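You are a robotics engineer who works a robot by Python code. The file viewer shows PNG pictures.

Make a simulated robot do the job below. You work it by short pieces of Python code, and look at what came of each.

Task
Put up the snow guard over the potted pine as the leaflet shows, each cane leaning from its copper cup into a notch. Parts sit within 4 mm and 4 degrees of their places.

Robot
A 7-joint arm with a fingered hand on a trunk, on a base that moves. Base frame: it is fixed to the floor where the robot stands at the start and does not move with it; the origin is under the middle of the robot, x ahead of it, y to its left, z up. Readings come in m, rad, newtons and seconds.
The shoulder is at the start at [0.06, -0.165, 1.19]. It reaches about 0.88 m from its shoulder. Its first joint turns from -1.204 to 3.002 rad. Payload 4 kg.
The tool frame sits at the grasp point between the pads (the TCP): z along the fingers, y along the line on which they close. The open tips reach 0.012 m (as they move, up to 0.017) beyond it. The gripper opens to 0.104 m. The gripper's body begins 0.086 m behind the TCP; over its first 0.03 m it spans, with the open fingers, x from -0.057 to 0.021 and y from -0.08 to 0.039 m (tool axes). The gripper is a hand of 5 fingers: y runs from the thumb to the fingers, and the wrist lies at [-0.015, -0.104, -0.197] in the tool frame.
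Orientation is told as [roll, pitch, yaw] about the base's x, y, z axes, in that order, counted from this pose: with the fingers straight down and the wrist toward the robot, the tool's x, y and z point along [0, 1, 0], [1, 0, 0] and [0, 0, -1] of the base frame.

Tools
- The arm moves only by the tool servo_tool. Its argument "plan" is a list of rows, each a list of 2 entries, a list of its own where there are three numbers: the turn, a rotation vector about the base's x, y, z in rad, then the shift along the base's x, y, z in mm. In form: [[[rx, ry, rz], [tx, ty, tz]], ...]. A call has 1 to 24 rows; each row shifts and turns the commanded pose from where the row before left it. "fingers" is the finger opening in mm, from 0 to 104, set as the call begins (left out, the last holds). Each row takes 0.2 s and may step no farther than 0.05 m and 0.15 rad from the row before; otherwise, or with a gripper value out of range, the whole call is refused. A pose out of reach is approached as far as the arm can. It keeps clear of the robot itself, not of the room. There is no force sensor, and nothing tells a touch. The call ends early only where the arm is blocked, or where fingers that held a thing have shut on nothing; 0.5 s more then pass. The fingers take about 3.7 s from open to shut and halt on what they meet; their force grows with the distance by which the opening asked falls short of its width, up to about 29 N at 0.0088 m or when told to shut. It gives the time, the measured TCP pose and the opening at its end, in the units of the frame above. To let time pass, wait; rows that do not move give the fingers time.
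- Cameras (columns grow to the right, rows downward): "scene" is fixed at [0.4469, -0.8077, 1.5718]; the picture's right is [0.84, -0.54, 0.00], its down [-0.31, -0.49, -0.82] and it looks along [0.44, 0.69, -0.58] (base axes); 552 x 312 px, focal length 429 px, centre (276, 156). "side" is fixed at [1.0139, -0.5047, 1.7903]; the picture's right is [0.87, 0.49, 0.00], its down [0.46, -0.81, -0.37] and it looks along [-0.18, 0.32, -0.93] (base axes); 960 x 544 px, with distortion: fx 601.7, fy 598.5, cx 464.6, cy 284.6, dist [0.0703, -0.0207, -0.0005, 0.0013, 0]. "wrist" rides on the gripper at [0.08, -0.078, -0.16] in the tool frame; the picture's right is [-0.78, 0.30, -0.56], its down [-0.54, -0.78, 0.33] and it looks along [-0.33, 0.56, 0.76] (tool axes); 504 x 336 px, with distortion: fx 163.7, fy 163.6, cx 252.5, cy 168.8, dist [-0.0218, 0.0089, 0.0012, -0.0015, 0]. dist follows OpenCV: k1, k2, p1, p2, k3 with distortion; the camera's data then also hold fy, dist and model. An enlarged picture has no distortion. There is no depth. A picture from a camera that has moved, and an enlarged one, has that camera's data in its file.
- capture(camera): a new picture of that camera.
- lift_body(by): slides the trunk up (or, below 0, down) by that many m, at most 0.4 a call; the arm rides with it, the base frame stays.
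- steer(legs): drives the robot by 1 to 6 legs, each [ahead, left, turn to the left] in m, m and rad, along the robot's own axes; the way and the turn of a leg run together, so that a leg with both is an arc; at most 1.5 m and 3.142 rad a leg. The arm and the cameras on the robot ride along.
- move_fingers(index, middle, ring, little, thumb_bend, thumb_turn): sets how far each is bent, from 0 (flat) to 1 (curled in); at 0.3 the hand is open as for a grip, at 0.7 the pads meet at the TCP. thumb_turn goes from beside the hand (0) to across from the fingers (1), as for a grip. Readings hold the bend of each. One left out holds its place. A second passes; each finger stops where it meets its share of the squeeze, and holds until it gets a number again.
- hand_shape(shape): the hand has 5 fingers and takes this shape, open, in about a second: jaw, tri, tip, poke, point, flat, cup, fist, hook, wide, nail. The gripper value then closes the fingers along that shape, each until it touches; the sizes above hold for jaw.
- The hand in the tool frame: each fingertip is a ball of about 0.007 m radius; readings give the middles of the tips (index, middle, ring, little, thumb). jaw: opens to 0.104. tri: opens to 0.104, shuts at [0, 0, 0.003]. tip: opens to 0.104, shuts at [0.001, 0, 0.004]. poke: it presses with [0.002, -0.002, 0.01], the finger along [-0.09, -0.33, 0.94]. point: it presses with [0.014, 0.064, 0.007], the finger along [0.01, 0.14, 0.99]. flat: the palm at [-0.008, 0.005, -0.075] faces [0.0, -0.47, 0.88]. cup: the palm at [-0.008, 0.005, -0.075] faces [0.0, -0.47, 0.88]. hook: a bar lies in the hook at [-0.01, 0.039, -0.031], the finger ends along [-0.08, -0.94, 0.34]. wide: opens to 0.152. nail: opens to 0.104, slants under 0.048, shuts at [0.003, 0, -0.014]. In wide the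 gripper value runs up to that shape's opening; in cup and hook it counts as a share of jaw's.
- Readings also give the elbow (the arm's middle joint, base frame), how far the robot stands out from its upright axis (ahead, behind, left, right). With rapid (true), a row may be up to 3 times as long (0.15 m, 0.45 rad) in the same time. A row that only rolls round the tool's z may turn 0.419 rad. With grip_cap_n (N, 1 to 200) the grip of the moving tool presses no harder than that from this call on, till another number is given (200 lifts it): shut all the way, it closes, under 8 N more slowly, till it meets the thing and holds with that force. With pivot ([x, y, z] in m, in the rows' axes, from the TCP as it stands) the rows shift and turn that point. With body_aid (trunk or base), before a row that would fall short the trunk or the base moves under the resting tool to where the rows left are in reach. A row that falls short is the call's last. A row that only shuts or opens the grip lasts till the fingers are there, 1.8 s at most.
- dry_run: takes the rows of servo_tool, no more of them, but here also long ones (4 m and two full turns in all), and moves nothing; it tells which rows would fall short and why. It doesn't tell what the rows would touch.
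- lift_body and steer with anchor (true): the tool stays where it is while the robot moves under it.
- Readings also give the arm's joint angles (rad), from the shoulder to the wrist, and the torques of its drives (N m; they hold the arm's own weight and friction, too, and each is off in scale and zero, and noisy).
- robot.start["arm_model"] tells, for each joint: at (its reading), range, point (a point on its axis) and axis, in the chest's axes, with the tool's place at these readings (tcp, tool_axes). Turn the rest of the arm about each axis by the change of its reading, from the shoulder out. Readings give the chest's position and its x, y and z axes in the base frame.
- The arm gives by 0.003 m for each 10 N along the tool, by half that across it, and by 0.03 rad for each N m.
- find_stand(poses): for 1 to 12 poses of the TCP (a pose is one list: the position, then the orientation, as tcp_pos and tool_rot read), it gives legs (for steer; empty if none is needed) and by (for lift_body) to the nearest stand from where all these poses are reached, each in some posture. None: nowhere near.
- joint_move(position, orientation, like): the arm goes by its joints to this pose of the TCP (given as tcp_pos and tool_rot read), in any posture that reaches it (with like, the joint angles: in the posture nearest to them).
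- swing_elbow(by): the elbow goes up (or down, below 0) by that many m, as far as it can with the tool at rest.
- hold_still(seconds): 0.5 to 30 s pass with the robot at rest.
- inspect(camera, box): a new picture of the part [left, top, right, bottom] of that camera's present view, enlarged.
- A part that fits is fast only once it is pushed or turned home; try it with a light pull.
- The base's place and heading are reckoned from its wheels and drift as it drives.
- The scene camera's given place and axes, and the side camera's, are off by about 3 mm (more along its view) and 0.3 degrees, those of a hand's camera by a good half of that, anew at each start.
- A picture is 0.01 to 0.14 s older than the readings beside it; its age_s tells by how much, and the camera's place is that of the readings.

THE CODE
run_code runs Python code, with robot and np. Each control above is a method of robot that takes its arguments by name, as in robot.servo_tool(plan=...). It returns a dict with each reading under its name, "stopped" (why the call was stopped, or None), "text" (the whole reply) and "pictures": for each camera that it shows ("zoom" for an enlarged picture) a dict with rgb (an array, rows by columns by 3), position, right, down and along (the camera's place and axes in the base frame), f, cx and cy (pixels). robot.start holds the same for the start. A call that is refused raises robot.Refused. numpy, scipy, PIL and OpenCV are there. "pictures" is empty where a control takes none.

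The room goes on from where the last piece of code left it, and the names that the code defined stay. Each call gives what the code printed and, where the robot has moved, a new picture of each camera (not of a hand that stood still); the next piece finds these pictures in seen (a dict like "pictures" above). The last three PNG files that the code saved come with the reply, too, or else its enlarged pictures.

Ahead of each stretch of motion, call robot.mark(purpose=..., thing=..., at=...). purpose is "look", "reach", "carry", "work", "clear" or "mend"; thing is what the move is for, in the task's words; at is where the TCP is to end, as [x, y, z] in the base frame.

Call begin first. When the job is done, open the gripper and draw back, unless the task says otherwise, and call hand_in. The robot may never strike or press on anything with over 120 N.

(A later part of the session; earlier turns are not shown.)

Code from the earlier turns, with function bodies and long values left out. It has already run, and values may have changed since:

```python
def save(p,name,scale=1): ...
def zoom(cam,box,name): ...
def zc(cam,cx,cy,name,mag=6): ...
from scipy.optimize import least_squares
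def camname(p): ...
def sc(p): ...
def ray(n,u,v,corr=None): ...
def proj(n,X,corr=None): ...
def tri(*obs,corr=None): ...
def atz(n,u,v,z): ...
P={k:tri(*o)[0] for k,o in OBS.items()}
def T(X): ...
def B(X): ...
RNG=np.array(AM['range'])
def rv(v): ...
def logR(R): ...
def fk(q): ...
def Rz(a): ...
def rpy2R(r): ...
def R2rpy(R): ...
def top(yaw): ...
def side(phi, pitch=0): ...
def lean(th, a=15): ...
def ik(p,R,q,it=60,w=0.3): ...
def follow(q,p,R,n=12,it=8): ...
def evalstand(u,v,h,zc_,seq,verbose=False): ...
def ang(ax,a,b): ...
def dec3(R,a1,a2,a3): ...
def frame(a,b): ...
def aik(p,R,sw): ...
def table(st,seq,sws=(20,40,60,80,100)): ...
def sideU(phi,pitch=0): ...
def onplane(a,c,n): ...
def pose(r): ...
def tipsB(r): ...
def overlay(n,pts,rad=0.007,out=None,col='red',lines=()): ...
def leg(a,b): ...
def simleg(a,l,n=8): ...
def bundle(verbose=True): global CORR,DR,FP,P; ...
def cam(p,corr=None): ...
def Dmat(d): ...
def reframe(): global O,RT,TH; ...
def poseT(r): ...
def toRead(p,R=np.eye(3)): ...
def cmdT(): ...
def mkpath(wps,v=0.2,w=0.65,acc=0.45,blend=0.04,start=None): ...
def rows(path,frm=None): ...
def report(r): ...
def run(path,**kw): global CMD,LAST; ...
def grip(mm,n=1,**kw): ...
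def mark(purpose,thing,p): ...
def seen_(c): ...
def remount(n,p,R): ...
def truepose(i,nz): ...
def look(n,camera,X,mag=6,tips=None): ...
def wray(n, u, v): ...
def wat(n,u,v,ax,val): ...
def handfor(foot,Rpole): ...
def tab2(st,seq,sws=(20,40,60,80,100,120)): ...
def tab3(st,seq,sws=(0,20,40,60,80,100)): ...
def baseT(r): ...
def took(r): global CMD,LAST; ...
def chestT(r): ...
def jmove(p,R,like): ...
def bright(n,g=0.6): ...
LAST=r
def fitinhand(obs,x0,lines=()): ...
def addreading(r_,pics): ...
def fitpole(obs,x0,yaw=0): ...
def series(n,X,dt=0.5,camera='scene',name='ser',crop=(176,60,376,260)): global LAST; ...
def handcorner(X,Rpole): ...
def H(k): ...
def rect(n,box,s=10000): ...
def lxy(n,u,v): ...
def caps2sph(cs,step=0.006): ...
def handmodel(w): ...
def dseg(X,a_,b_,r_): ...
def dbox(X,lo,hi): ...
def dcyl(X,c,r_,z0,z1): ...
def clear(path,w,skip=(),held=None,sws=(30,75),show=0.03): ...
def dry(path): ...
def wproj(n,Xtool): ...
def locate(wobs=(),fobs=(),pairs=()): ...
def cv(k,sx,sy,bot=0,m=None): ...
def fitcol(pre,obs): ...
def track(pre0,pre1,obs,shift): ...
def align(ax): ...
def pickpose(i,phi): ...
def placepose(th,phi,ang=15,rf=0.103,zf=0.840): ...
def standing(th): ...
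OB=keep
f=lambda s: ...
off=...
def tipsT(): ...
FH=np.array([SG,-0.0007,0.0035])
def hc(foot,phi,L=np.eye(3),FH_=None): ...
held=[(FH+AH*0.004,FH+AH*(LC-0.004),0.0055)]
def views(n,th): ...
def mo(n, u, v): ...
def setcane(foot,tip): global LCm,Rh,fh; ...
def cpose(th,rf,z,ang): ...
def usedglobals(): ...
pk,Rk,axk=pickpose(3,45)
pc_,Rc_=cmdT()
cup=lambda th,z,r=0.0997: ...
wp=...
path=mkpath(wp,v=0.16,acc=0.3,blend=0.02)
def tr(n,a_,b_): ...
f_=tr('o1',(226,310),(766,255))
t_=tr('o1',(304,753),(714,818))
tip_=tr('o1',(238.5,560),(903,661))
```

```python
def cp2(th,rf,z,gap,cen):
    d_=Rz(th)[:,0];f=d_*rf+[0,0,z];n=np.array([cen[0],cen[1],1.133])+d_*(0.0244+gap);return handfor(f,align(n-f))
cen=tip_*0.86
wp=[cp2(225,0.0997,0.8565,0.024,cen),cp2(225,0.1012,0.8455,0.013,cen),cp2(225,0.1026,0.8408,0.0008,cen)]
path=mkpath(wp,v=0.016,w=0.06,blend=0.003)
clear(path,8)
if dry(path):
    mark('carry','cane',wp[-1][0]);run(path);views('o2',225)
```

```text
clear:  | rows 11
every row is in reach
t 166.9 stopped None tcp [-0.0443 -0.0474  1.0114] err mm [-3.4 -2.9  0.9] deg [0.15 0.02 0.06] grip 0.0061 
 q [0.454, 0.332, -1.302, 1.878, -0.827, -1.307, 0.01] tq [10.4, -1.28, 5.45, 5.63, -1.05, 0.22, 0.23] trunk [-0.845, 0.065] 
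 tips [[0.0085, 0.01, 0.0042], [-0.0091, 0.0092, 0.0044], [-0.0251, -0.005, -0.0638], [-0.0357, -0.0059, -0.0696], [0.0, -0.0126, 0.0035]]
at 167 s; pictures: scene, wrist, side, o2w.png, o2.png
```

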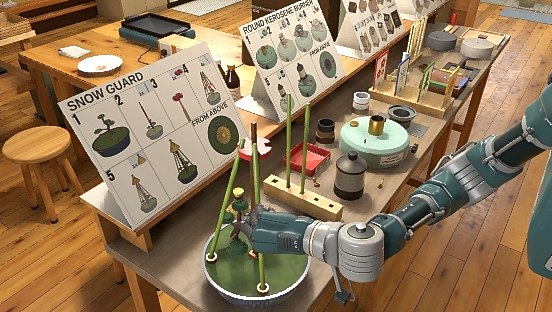

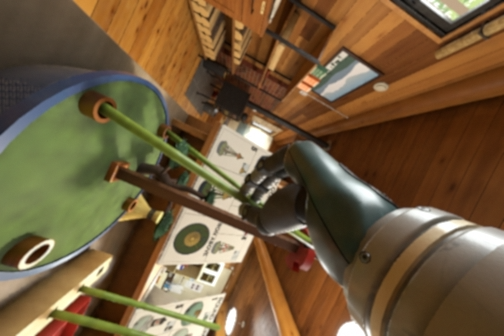

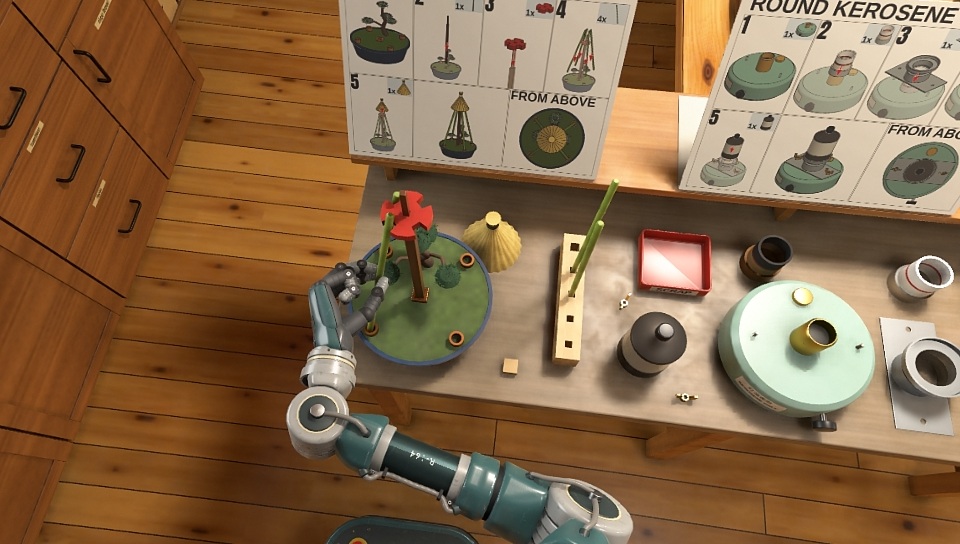

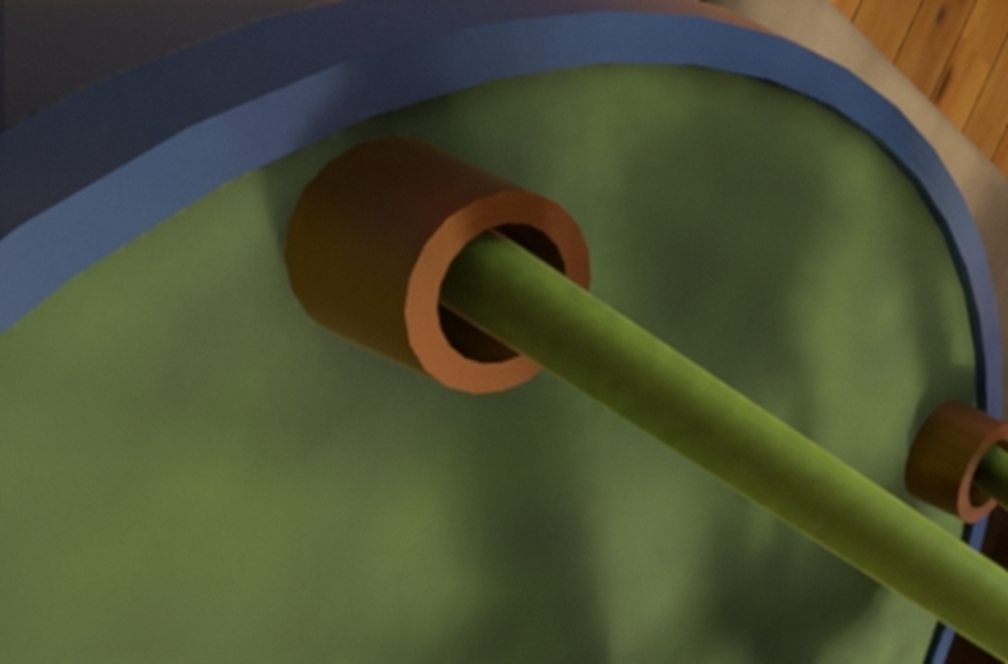

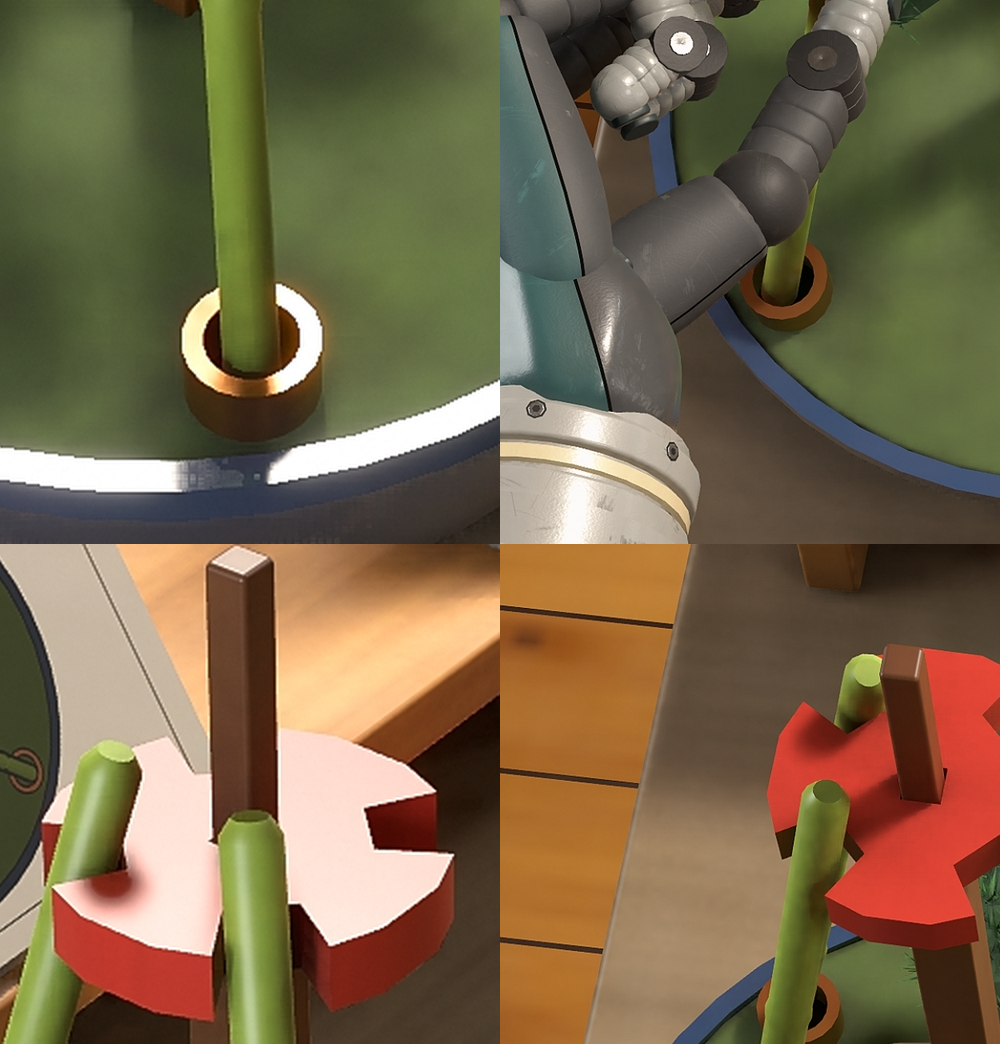

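```python
tr('o2',(252,817),(827,792))
OB['s225']=standing(225)
pc_,Rc_=cmdT()
mark('clear','cane',pc_);grip(24,1);views('o3',225)
pk,Rk,axk=pickpose(2,55)
path=mkpath([(pc_-Rc_[:,2]*0.05,Rc_,0.07),([0.0,-0.115,1.015],sideU(55)),([0.15,-0.08,0.985],sideU(55)),(pk-Rk[:,2]*0.075-off,Rk),(pk-Rk[:,2]*0.025-off,Rk,0.08),(pk-off+[0,-0.0005,0],Rk,0.04)],blend=0.025)
clear(path,24);dry(path)
```

```text
[-0.0126 -0.0144  1.1498] -0.44
t 168.4 stopped None tcp [-0.0441 -0.0472  1.0114] err mm [-3.3 -2.8  0.9] deg [0.15 0.02 0.06] grip 0.0234 
 q [0.454, 0.332, -1.302, 1.878, -0.827, -1.307, 0.01] tq [10.15, -1.48, 5.14, 5.81, -0.99, 0.18, 0.17] trunk [-0.845, 0.065] 
 tips [[0.0087, 0.019, 0.0037], [-0.0094, 0.0193, 0.0043], [-0.025, -0.0067, -0.0562], [-0.036, -0.0073, -0.0641], [0.0, -0.0204, 0.0027]]
clear: cane2 4mm(finger@19), s225 5mm(finger@0) | rows 20
every row is in reach
at 168 s; pictures: scene, wrist, side, o3w.png, o3.png
```

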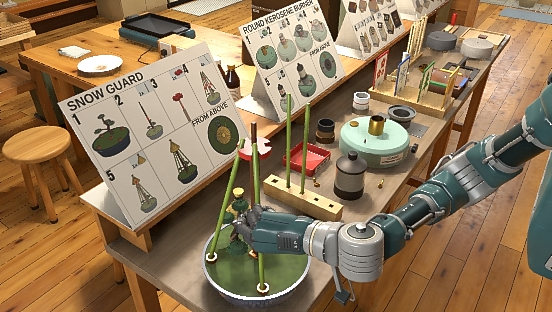

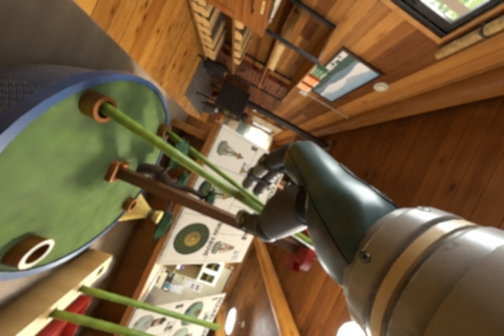

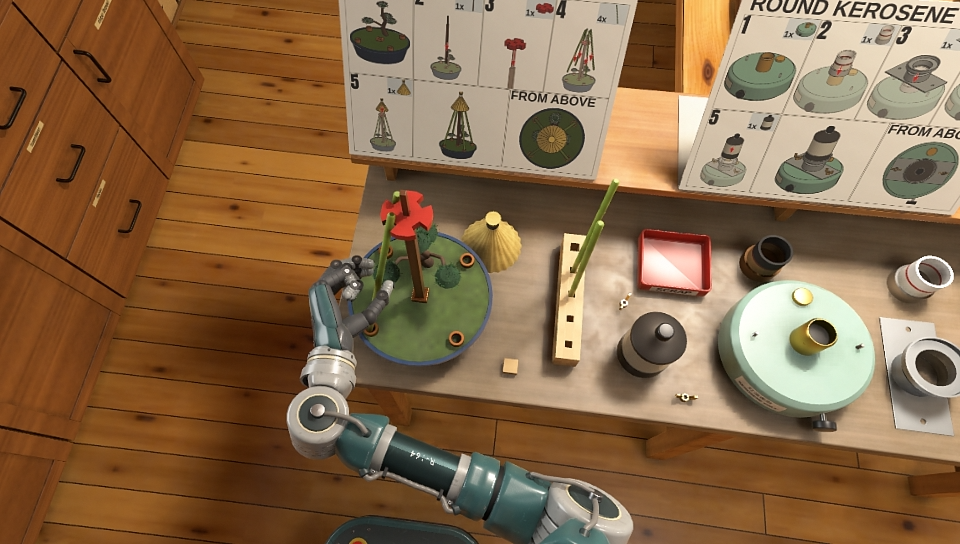

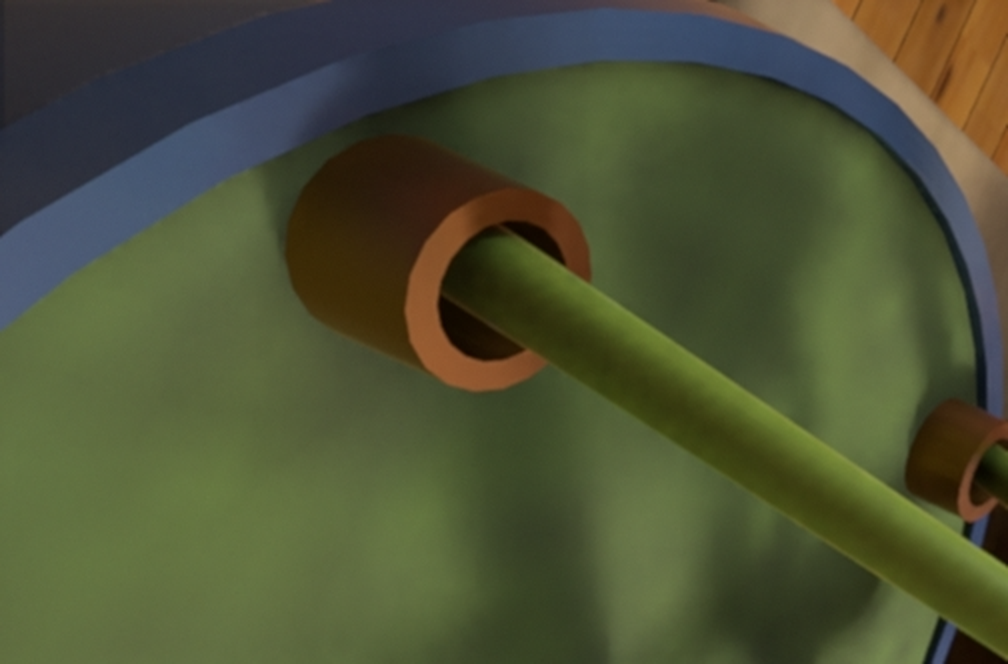

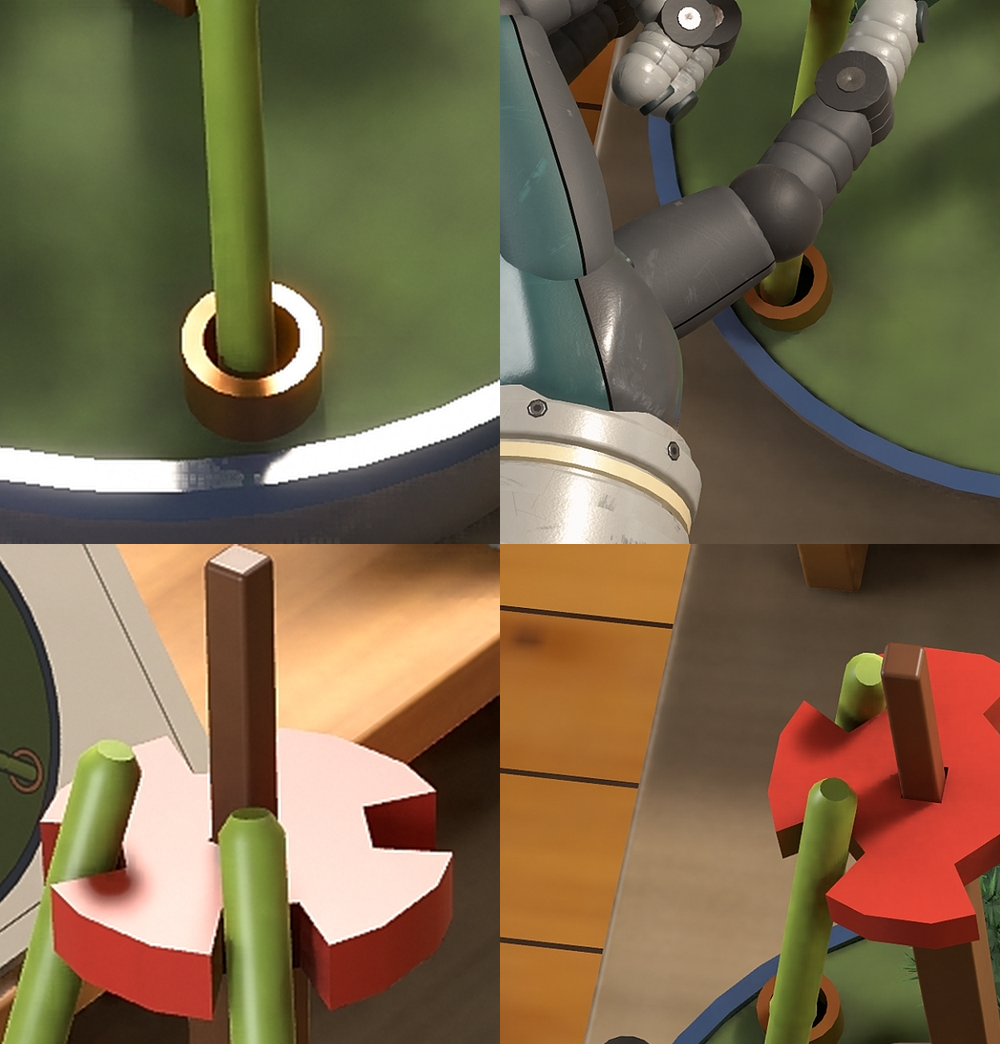

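```python
path=mkpath([(pc_-Rc_[:,2]*0.05,Rc_,0.07),([0.0,-0.115,1.015],sideU(55)),([0.15,-0.08,0.985],sideU(55)),(pk-Rk[:,2]*0.075-off,Rk),(pk-Rk[:,2]*0.025-off,Rk,0.08),(pk-off,Rk,0.035)],blend=0.025)
mark('reach','cane',pk);run(path)
look('k1','side',pk,6);look('k3','wrist',pk,4);overlay('k1',B(np.vstack([tipsT(),pk+Rk@[0,-0.0007,0.0035]])))
```

```text
t 172.7 stopped None tcp [0.2455 0.0281 0.9599] err mm [-4.5 -3.3  0.3] deg [ 0.04 -0.05  0.33] grip 0.0237 
 q [0.524, 0.897, -1.367, 1.595, -1.227, -0.979, 0.712] tq [10.61, 7.96, 7.02, 3.24, -0.69, -0.6, 0.2] trunk [-0.845, 0.065] 
 tips [[0.0087, 0.019, 0.0037], [-0.0094, 0.0193, 0.0043], [-0.025, -0.0067, -0.0562], [-0.0364, -0.0076, -0.0616], [0.0, -0.0204, 0.0027]]
at 173 s; pictures: scene, wrist, side, k3.png, k1.png
```

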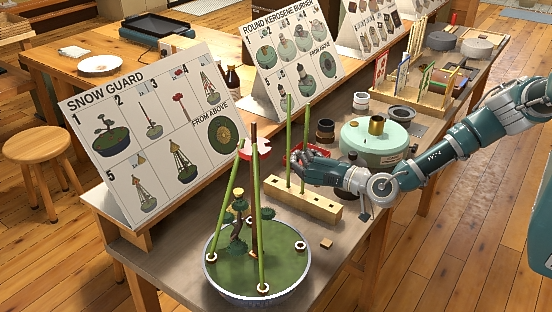

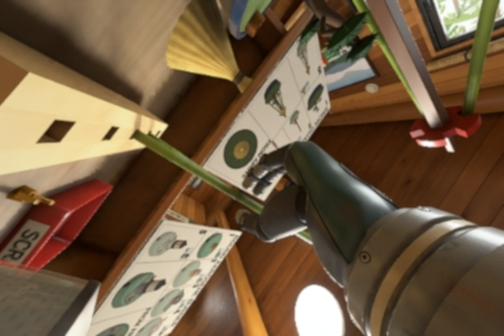

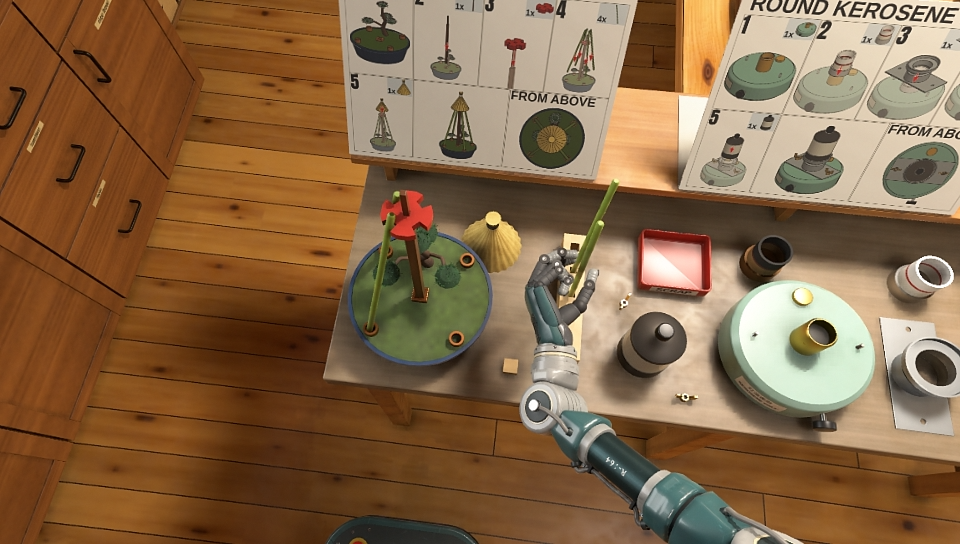

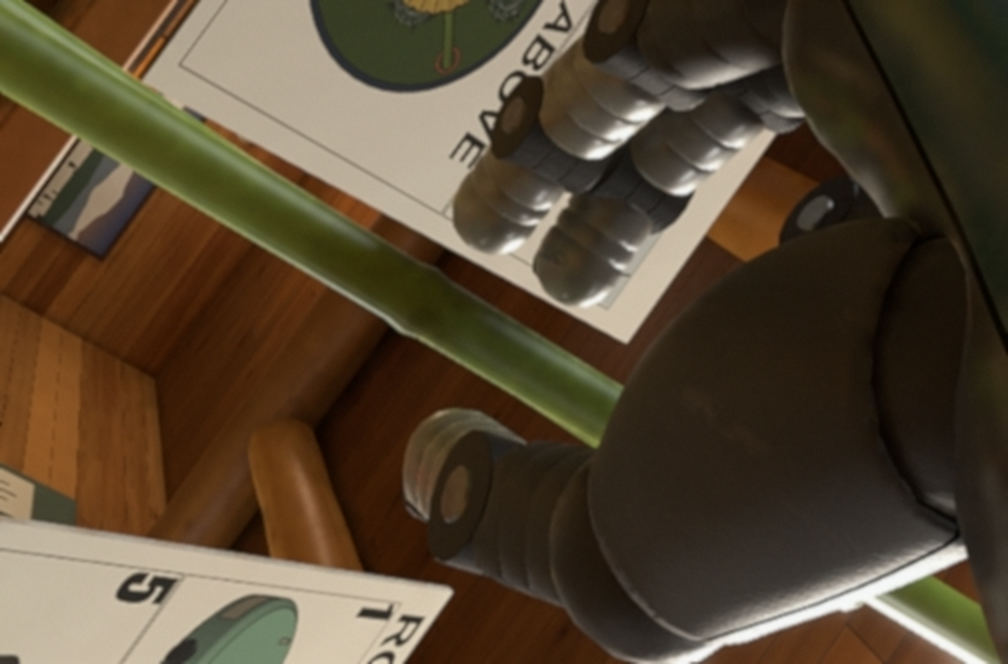

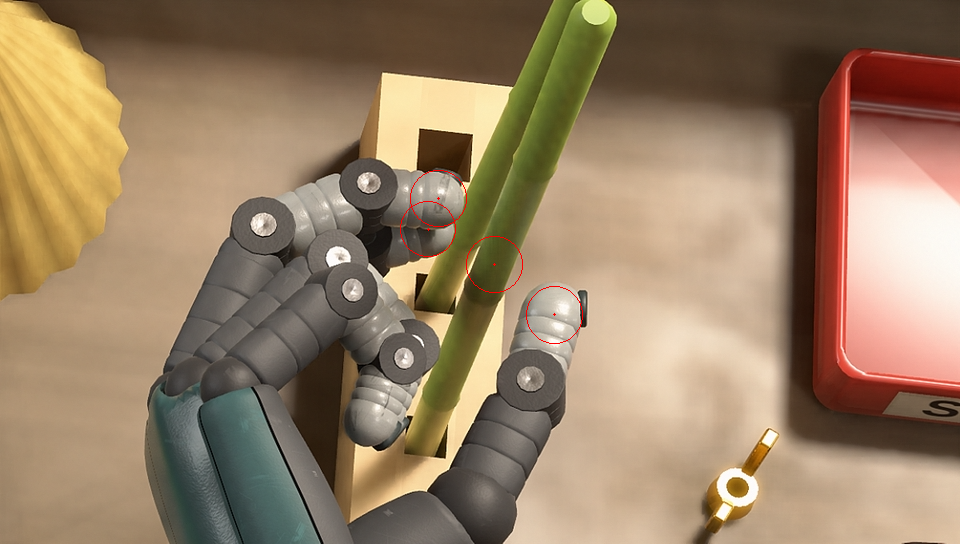

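```python
grip(0,1,grip_cap_n=5);look('k1','side',pk,6)
del OB['cane2']
for ph in (100,110,120,130,140):
    print(ph,end=' ');p_,R_=placepose(45,ph);clear([(p_,R_),(p_-R_[:,2]*0.02,R_),(p_-R_[:,2]*0.04,R_)],24)
pc_,Rc_=cmdT()
wp=[(pc_+axk*0.062,Rc_,0.07),hc([0.21,0.03,0.91],80),hc([0.13,0.055,0.925],118,lean(45,4)),hc(cup(45,0.90,0.104),130,lean(45,8)),hc(cup(45,0.863),130,lean(45,9))+(0.05,)]
path=mkpath(wp,v=0.14,w=0.5,acc=0.3,blend=0.02)
clear(path,8,held=held)
for p_,R_ in path: print((p_+off+R_@FH).round(3),end=' ')
ok=dry(path)
print(RNG)
```

```text
t 174.4 stopped None tcp [0.2454 0.0278 0.9599] err mm [-4.6 -3.6  0.3] deg [-0.02 -0.14  0.33] grip 0.0043 
 q [0.524, 0.897, -1.367, 1.595, -1.227, -0.979, 0.712] tq [10.68, 7.65, 7.03, 3.19, -0.59, -0.56, 0.17] trunk [-0.845, 0.065] 
 tips [[0.0081, 0.0086, 0.004], [-0.007, 0.009, 0.0053], [-0.0248, -0.0068, -0.06], [-0.036, -0.0078, -0.0661], [-0.0002, -0.0128, 0.0028]]
100 clear: pole -5mm(finger@0), tree 6mm(finger@0) | rows 3
110 clear: pole 1mm(finger@0), tree 7mm(finger@0) | rows 3
120 clear: pole 5mm(finger@0), tree 10mm(finger@0) | rows 3
130 clear: pole 10mm(finger@0), tree 11mm(finger@0) | rows 3
140 clear: tree 12mm(finger@0), pole 15mm(finger@0) | rows 3
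clear: rack -6mm(held@0), pot 7mm(held@23), table 8mm(held@0), collar 21mm(held@23), tree 28mm(held@23) | rows 24
[0.254 0.039 0.792] [0.254 0.039 0.806] [0.254 0.039 0.819] [0.253 0.038 0.833] [0.251 0.038 0.845] [0.247 0.037 0.857] [0.237 0.035 0.87 ] [0.228 0.034 0.884] [0.218 0.032 0.898] [0.208 0.031 0.909] [0.197 0.034 0.912] [0.186 0.037 0.915] [0.174 0.041 0.917] [0.162 0.045 0.919] [0.15  0.049 0.921] [0.138 0.052 0.923] [0.122 0.057 0.921] [0.101 0.064 0.912] [0.082 0.07  0.903] [0.076 0.072 0.895] [0.073 0.072 0.887] [0.072 0.072 0.878] [0.071 0.071 0.868] [0.07  0.07  0.863] every row is in reach
[[-1.1519  2.9671]
 [-0.4014  2.5656]
 [-2.5656  2.5656]
 [ 0.0349  2.5133]
 [-2.8623  2.8623]
 [-2.0071  2.0071]
 [-3.002   3.002 ]]
at 174 s; pictures: scene, wrist, side, k1.png
```

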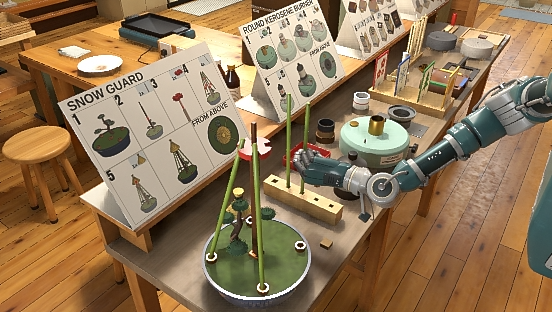

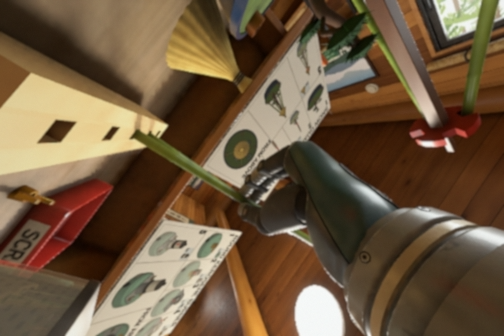

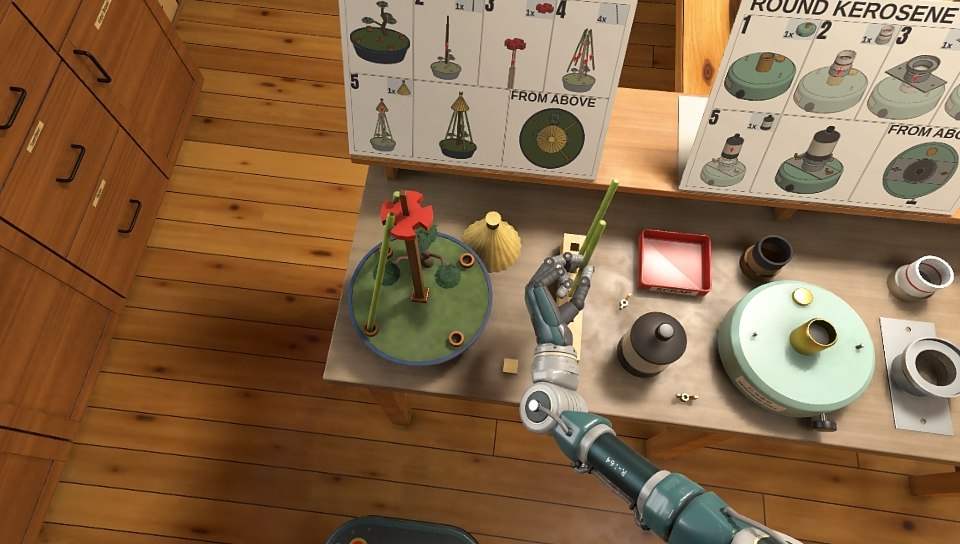

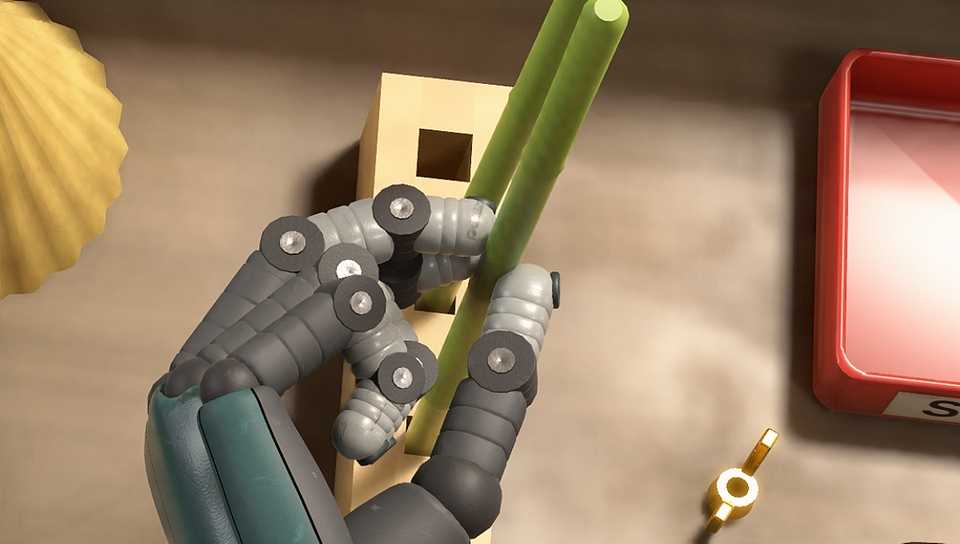

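```python
cc_,Rch=chestT(LAST);qn=np.array(LAST['joint angles'])
def sol(p_,R_,sw,qn):
    S_=aik(Rch.T@(p_-cc_),Rch.T@R_,sw);return min(S_,key=lambda s:np.abs(s[1]-qn).sum())[1]
sw0=min(range(0,120,2),key=lambda sw:np.abs(sol(pc_,Rc_,sw,qn)-qn).sum());print(sw0)
for sw in (sw0-25,sw0,sw0+12):
    q_=qn;print(sw)
    for p_,R_ in path[::2]+[path[-1],placepose(45,130)]:
        q_=sol(p_,R_,sw,q_);print('  ',q_.round(2))
```

```text
94
69
   [ 0.15  0.77 -0.77  1.6  -1.43 -0.67  0.62]
   [ 0.14  0.8  -0.74  1.69 -1.32 -0.66  0.51]
   [ 0.13  0.84 -0.7   1.78 -1.23 -0.64  0.42]
   [ 0.06  0.88 -0.58  1.85 -1.24 -0.44  0.45]
   [ 0.02  0.92 -0.44  1.89 -1.46 -0.18  0.71]
   [ 0.05  0.93 -0.4   1.86 -0.04  0.14 -0.68]
   [ 0.15  0.94 -0.45  1.77 -0.44  0.36 -0.27]
   [ 0.3   0.93 -0.54  1.66 -0.52  0.58 -0.19]
   [ 0.47  0.89 -0.68  1.54 -0.54  0.78 -0.19]
   [ 0.62  0.8  -0.84  1.4  -0.56  0.9  -0.24]
   [ 0.64  0.76 -0.88  1.35 -0.57  0.92 -0.28]
   [ 0.62  0.74 -0.89  1.32 -0.56  0.93 -0.33]
   [ 0.62  0.74 -0.89  1.31 -0.56  0.93 -0.34]
   [ 0.59  0.72 -0.91  1.33 -0.62  0.87 -0.43]
94
   [ 0.55  0.91 -1.38  1.6  -1.21 -0.98  0.72]
   [ 0.57  0.96 -1.38  1.69 -1.15 -0.98  0.66]
   [ 0.6   1.01 -1.37  1.78 -1.1  -0.96  0.61]
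   [ 0.55  1.09 -1.27  1.85 -1.17 -0.78  0.66]
   [ 0.5   1.17 -1.13  1.89 -1.37 -0.54  0.87]
   [ 0.52  1.19 -1.09  1.86 -1.82 -0.39  1.32]
   [ 0.63  1.17 -1.16  1.77 -2.43 -0.41  1.92]
   [ 0.77  1.13 -1.26  1.66 -2.84 -0.54  2.32]
   [ 0.91  1.04 -1.37  1.54 -3.04 -0.71  2.51]
   [ 1.01  0.91 -1.47  1.4  -3.13 -0.82  2.54]
   [ 1.    0.86 -1.49  1.35  3.13 -0.84  2.51]
   [ 0.97  0.84 -1.48  1.32  3.13 -0.85  2.48]
   [ 0.96  0.83 -1.48  1.31  3.13 -0.86  2.47]
   [ 0.92  0.82 -1.5   1.33  3.1  -0.78  2.36]
106
   [ 0.78  0.91 -1.72  1.6  -1.1  -1.12  0.79]
   [ 0.84  0.96 -1.75  1.69 -1.06 -1.12  0.74]
   [ 0.89  1.01 -1.76  1.78 -1.02 -1.11  0.71]
   [ 0.9   1.1  -1.71  1.85 -1.12 -0.94  0.76]
   [ 0.92  1.19 -1.66  1.89 -1.31 -0.71  0.94]
   [ 0.97  1.22 -1.65  1.86 -1.65 -0.56  1.26]
   [ 1.04  1.19 -1.68  1.77 -2.09 -0.54  1.69]
   [ 1.13  1.14 -1.73  1.66 -2.48 -0.62  2.06]
   [ 1.2   1.04 -1.77  1.54 -2.73 -0.75  2.29]
   [ 1.22  0.9  -1.8   1.4  -2.85 -0.84  2.35]
   [ 1.19  0.86 -1.8   1.35 -2.87 -0.86  2.34]
   [ 1.15  0.83 -1.79  1.32 -2.87 -0.87  2.3 ]
   [ 1.14  0.82 -1.79  1.31 -2.88 -0.87  2.3 ]
   [ 1.1   0.81 -1.79  1.33 -2.89 -0.79  2.18]
at 174 s; pictures: none, as the robot has not moved
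```

```python
def neplan(ph):
    return [(pc_+axk*0.062,Rc_,0.07),hc([0.21,0.03,0.91],75),hc([0.13,0.055,0.925],ph-14,lean(45,4)),hc(cup(45,0.90,0.104),ph,lean(45,8)),hc(cup(45,0.863),ph,lean(45,9))+(0.05,)]
for ph in (122,126,130,136,142):
    p_,R_=placepose(45,ph);print(ph,end=' ')
    pa=mkpath(neplan(ph),v=0.14,w=0.5,acc=0.3,blend=0.02)
    dry(pa[1::2]+[pa[-1],(p_-off,R_),(p_-R_[:,2]*0.05,R_),(np.array([0.15,0.0,0.99]),sideU(80)),(np.array([0.21,0.02,0.96]),sideU(55))])
```

```text
122 every row is in reach
126 every row is in reach
130 every row is in reach
136 every row is in reach
142 every row is in reach
at 174 s; pictures: scene, wrist, side
```

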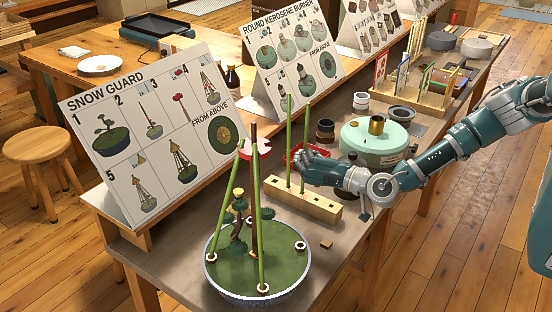

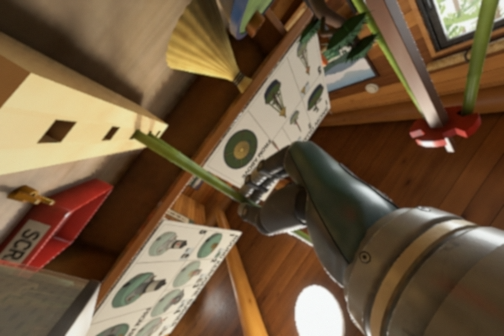

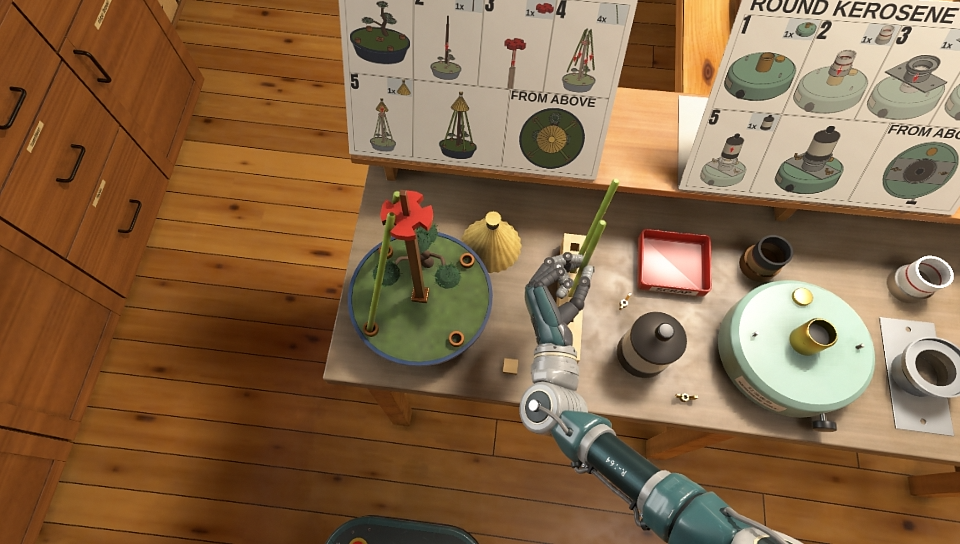

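```python
path=mkpath(neplan(131),v=0.14,w=0.5,acc=0.3,blend=0.02)
if len(path)>24: path=mkpath(neplan(131),v=0.145,w=0.53,acc=0.3,blend=0.02)
clear(path[4:],8,held=held)
mark('carry','cane',path[-1][0]);run(path);views('p1',45)
```

```text
clear: pot 7mm(held@19), rack 15mm(held@0), collar 21mm(held@19), tree 28mm(held@19) | rows 20
t 179.7 stopped None tcp [0.0518 0.0447 1.0341] err mm [-4.2 -3.  -0.2] deg [-0.12  0.41  0.1 ] grip 0.0034 
 q [1.299, 0.777, -2.063, 1.311, -2.639, -0.925, 2.152] tq [15.73, 1.77, 8.26, -0.28, 0.65, -0.69, 0.09] trunk [-0.845, 0.065] 
 tips [[0.0091, 0.0091, 0.0036], [-0.0095, 0.0075, 0.004], [-0.025, -0.0048, -0.0638], [-0.0374, -0.0059, -0.069], [0.0004, -0.0123, 0.0042]]
at 180 s; pictures: scene, wrist, side, p1w.png, p1.png
```

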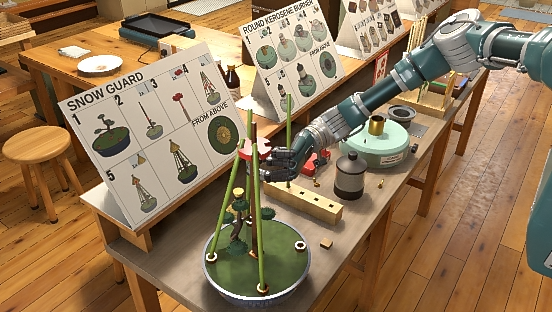

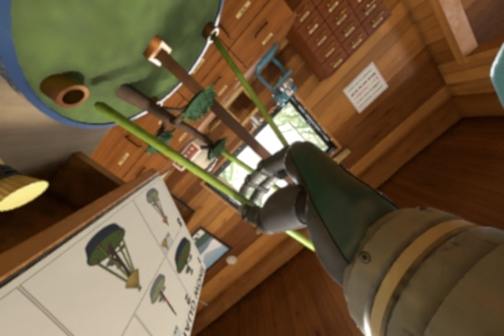

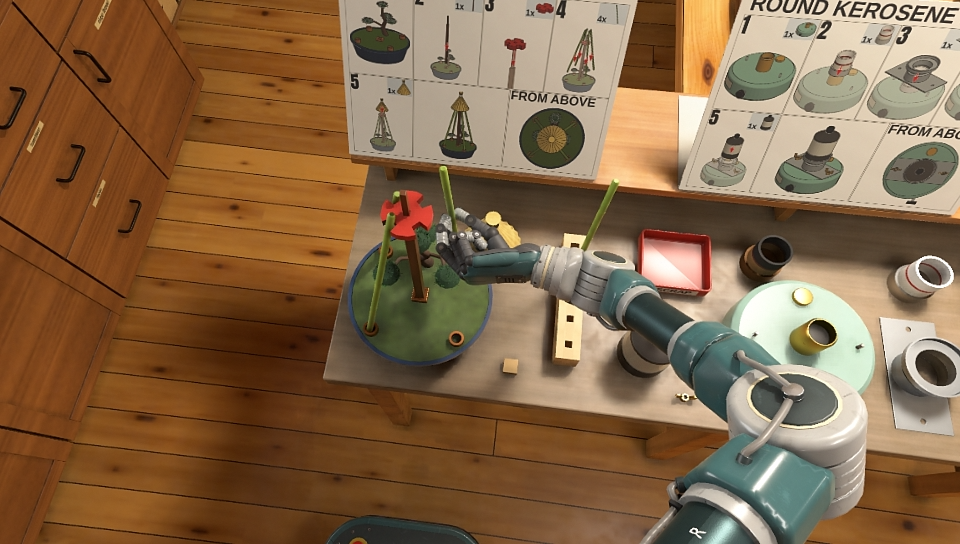

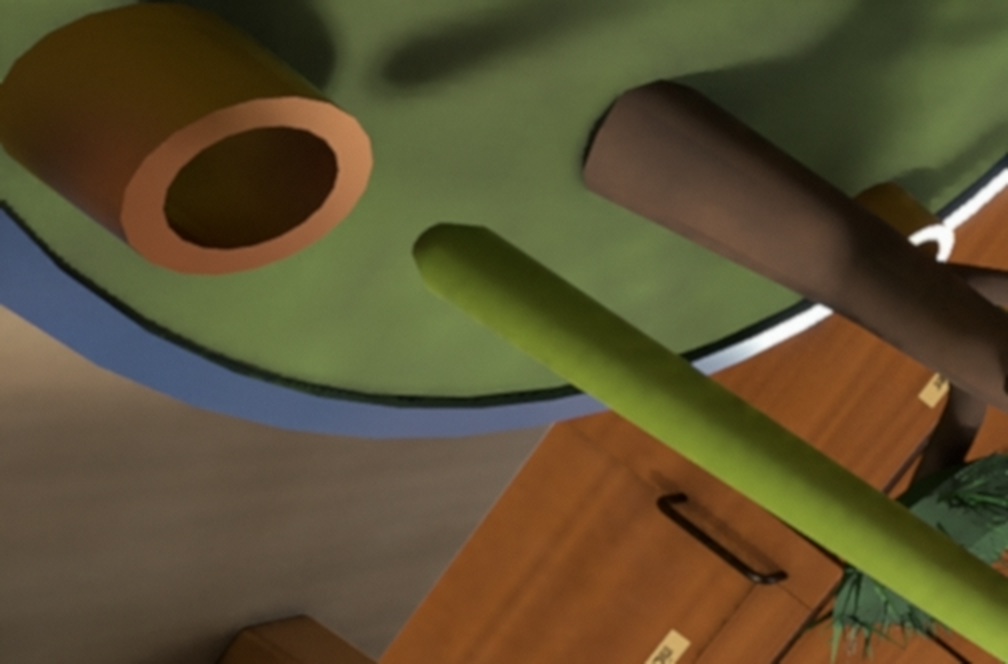

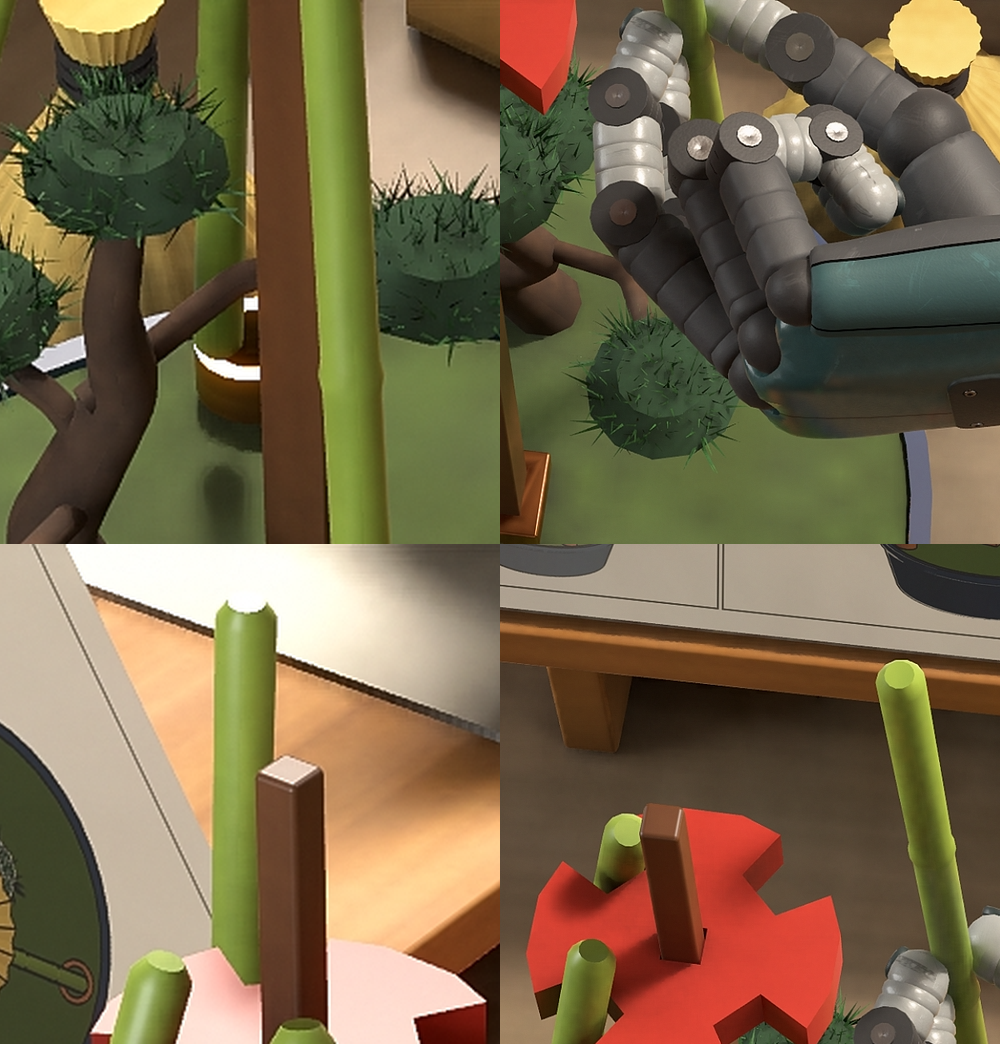

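```python
t_=tr('p1',(247,600),(899,674));tip_=tr('p1',(290,768),(662,820))
def dline(n,u,v,A,B_):
    a2,b2=proj(n,B(A)),proj(n,B(B_));d2=(b2-a2)/np.linalg.norm(b2-a2);return (u-a2[0])*d2[1]-(v-a2[1])*d2[0]
def fitfoot(t_,pts,lines,x0):
    def res(x):
        o_=[(np.linalg.norm(x-t_)-0.32)/0.0004]
        for n,u,v in pts: o_.extend((proj(n,B(x))-[u,v])/2)
        for n,u,v in lines: o_.append(dline(n,u,v,x,t_)/1.5)
        return o_
    s_=least_squares(res,x0,x_scale=.001);print(s_.x,s_.fun.round(1));return s_.x
f_=fitfoot(t_,[mo('p1',220,345)],[mo('p1',707,110),mo('p1',947,935)],cup(45,0.863))
o2,oR2=locate([(cup(45,0.8527),('p1w',250,187)),(f_,('p1w',440,255))])
setcane(f_,t_)
```

```text
[0.0443 0.0391 1.1797] -0.25
[ 0.0038 -0.0006  1.1821] -0.34
[0.0584 0.0691 0.8614] [ 0.   0.  -0.  -1.1  1.5]
true-cmd mm [-7.4  1.2 -2.4] deg [0.08 0.03 0.1 ] res [ 0.7  1.7 -0.8 -2. ]
foot [0.0584 0.0691 0.8614] top [0.0443 0.0391 1.1797] len 0.32 lean 5.9 bearing 64.9 grip pt [ 0.0005 -0.0013  0.005 ]
at 180 s; pictures: none, as the robot has not moved
```

```python
look('w1','wrist',cup(225,0.8527),5);look('w2','wrist',np.array([0,0,0.86]),5);look('w3','wrist',t_,5)
print({k:T(v).round(4) for k,v in P.items()})
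```

```text
{'sock_a': array([-0.0129,  0.0122,  0.8488]), 'sock_b': array([0.0131, 0.0127, 0.8481]), 'sock_c': array([ 0.0136, -0.012 ,  0.8474]), 'sock_d': array([-0.0127, -0.0127,  0.8483]), 'cupNE': array([0.0705, 0.0705, 0.8527]), 'cupNW': array([-0.0704,  0.0704,  0.8527]), 'cupSW': array([-0.0705, -0.0705,  0.8527]), 'cupSE': array([ 0.0704, -0.0704,  0.8527]), 'colh': array([ 0.1785, -0.0754,  0.8035]), 'col1': array([ 0.2009, -0.0543,  0.7922]), 'col2': array([ 0.209 , -0.0842,  0.7981]), 'col3': array([ 0.2006, -0.0989,  0.8042]), 'col4': array([ 0.1721, -0.1057,  0.8122]), 'col5': array([ 0.156 , -0.0964,  0.8142]), 'col6': array([ 0.1481, -0.067 ,  0.8082]), 'col7': array([ 0.1563, -0.0521,  0.8028]), 'col8': array([ 0.1851, -0.0454,  0.7941]), 'rack1': array([ 0.2343, -0.0749,  0.8261]), 'rack2': array([ 0.274 , -0.0748,  0.8261]), 'rack3': array([0.2344, 0.1547, 0.8261]), 'rack1b': array([ 0.2347, -0.0748,  0.7817]), 'rack2b': array([ 0.2743, -0.0748,  0.7812]), 'poletop': array([0.2536, 0.129 , 1.1581]), 'cane1': array([0.2626, 0.0942, 1.1053]), 'cane3': array([ 0.2624, -0.0152,  1.105 ]), 'cane4': array([ 0.2454, -0.0405,  1.105 ]), 'cane2': array([0.2453, 0.0297, 1.105 ]), 'captop': array([0.1064, 0.1363, 0.8874])}
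at 180 s; pictures: w1.png, w2.png, w3.png
```

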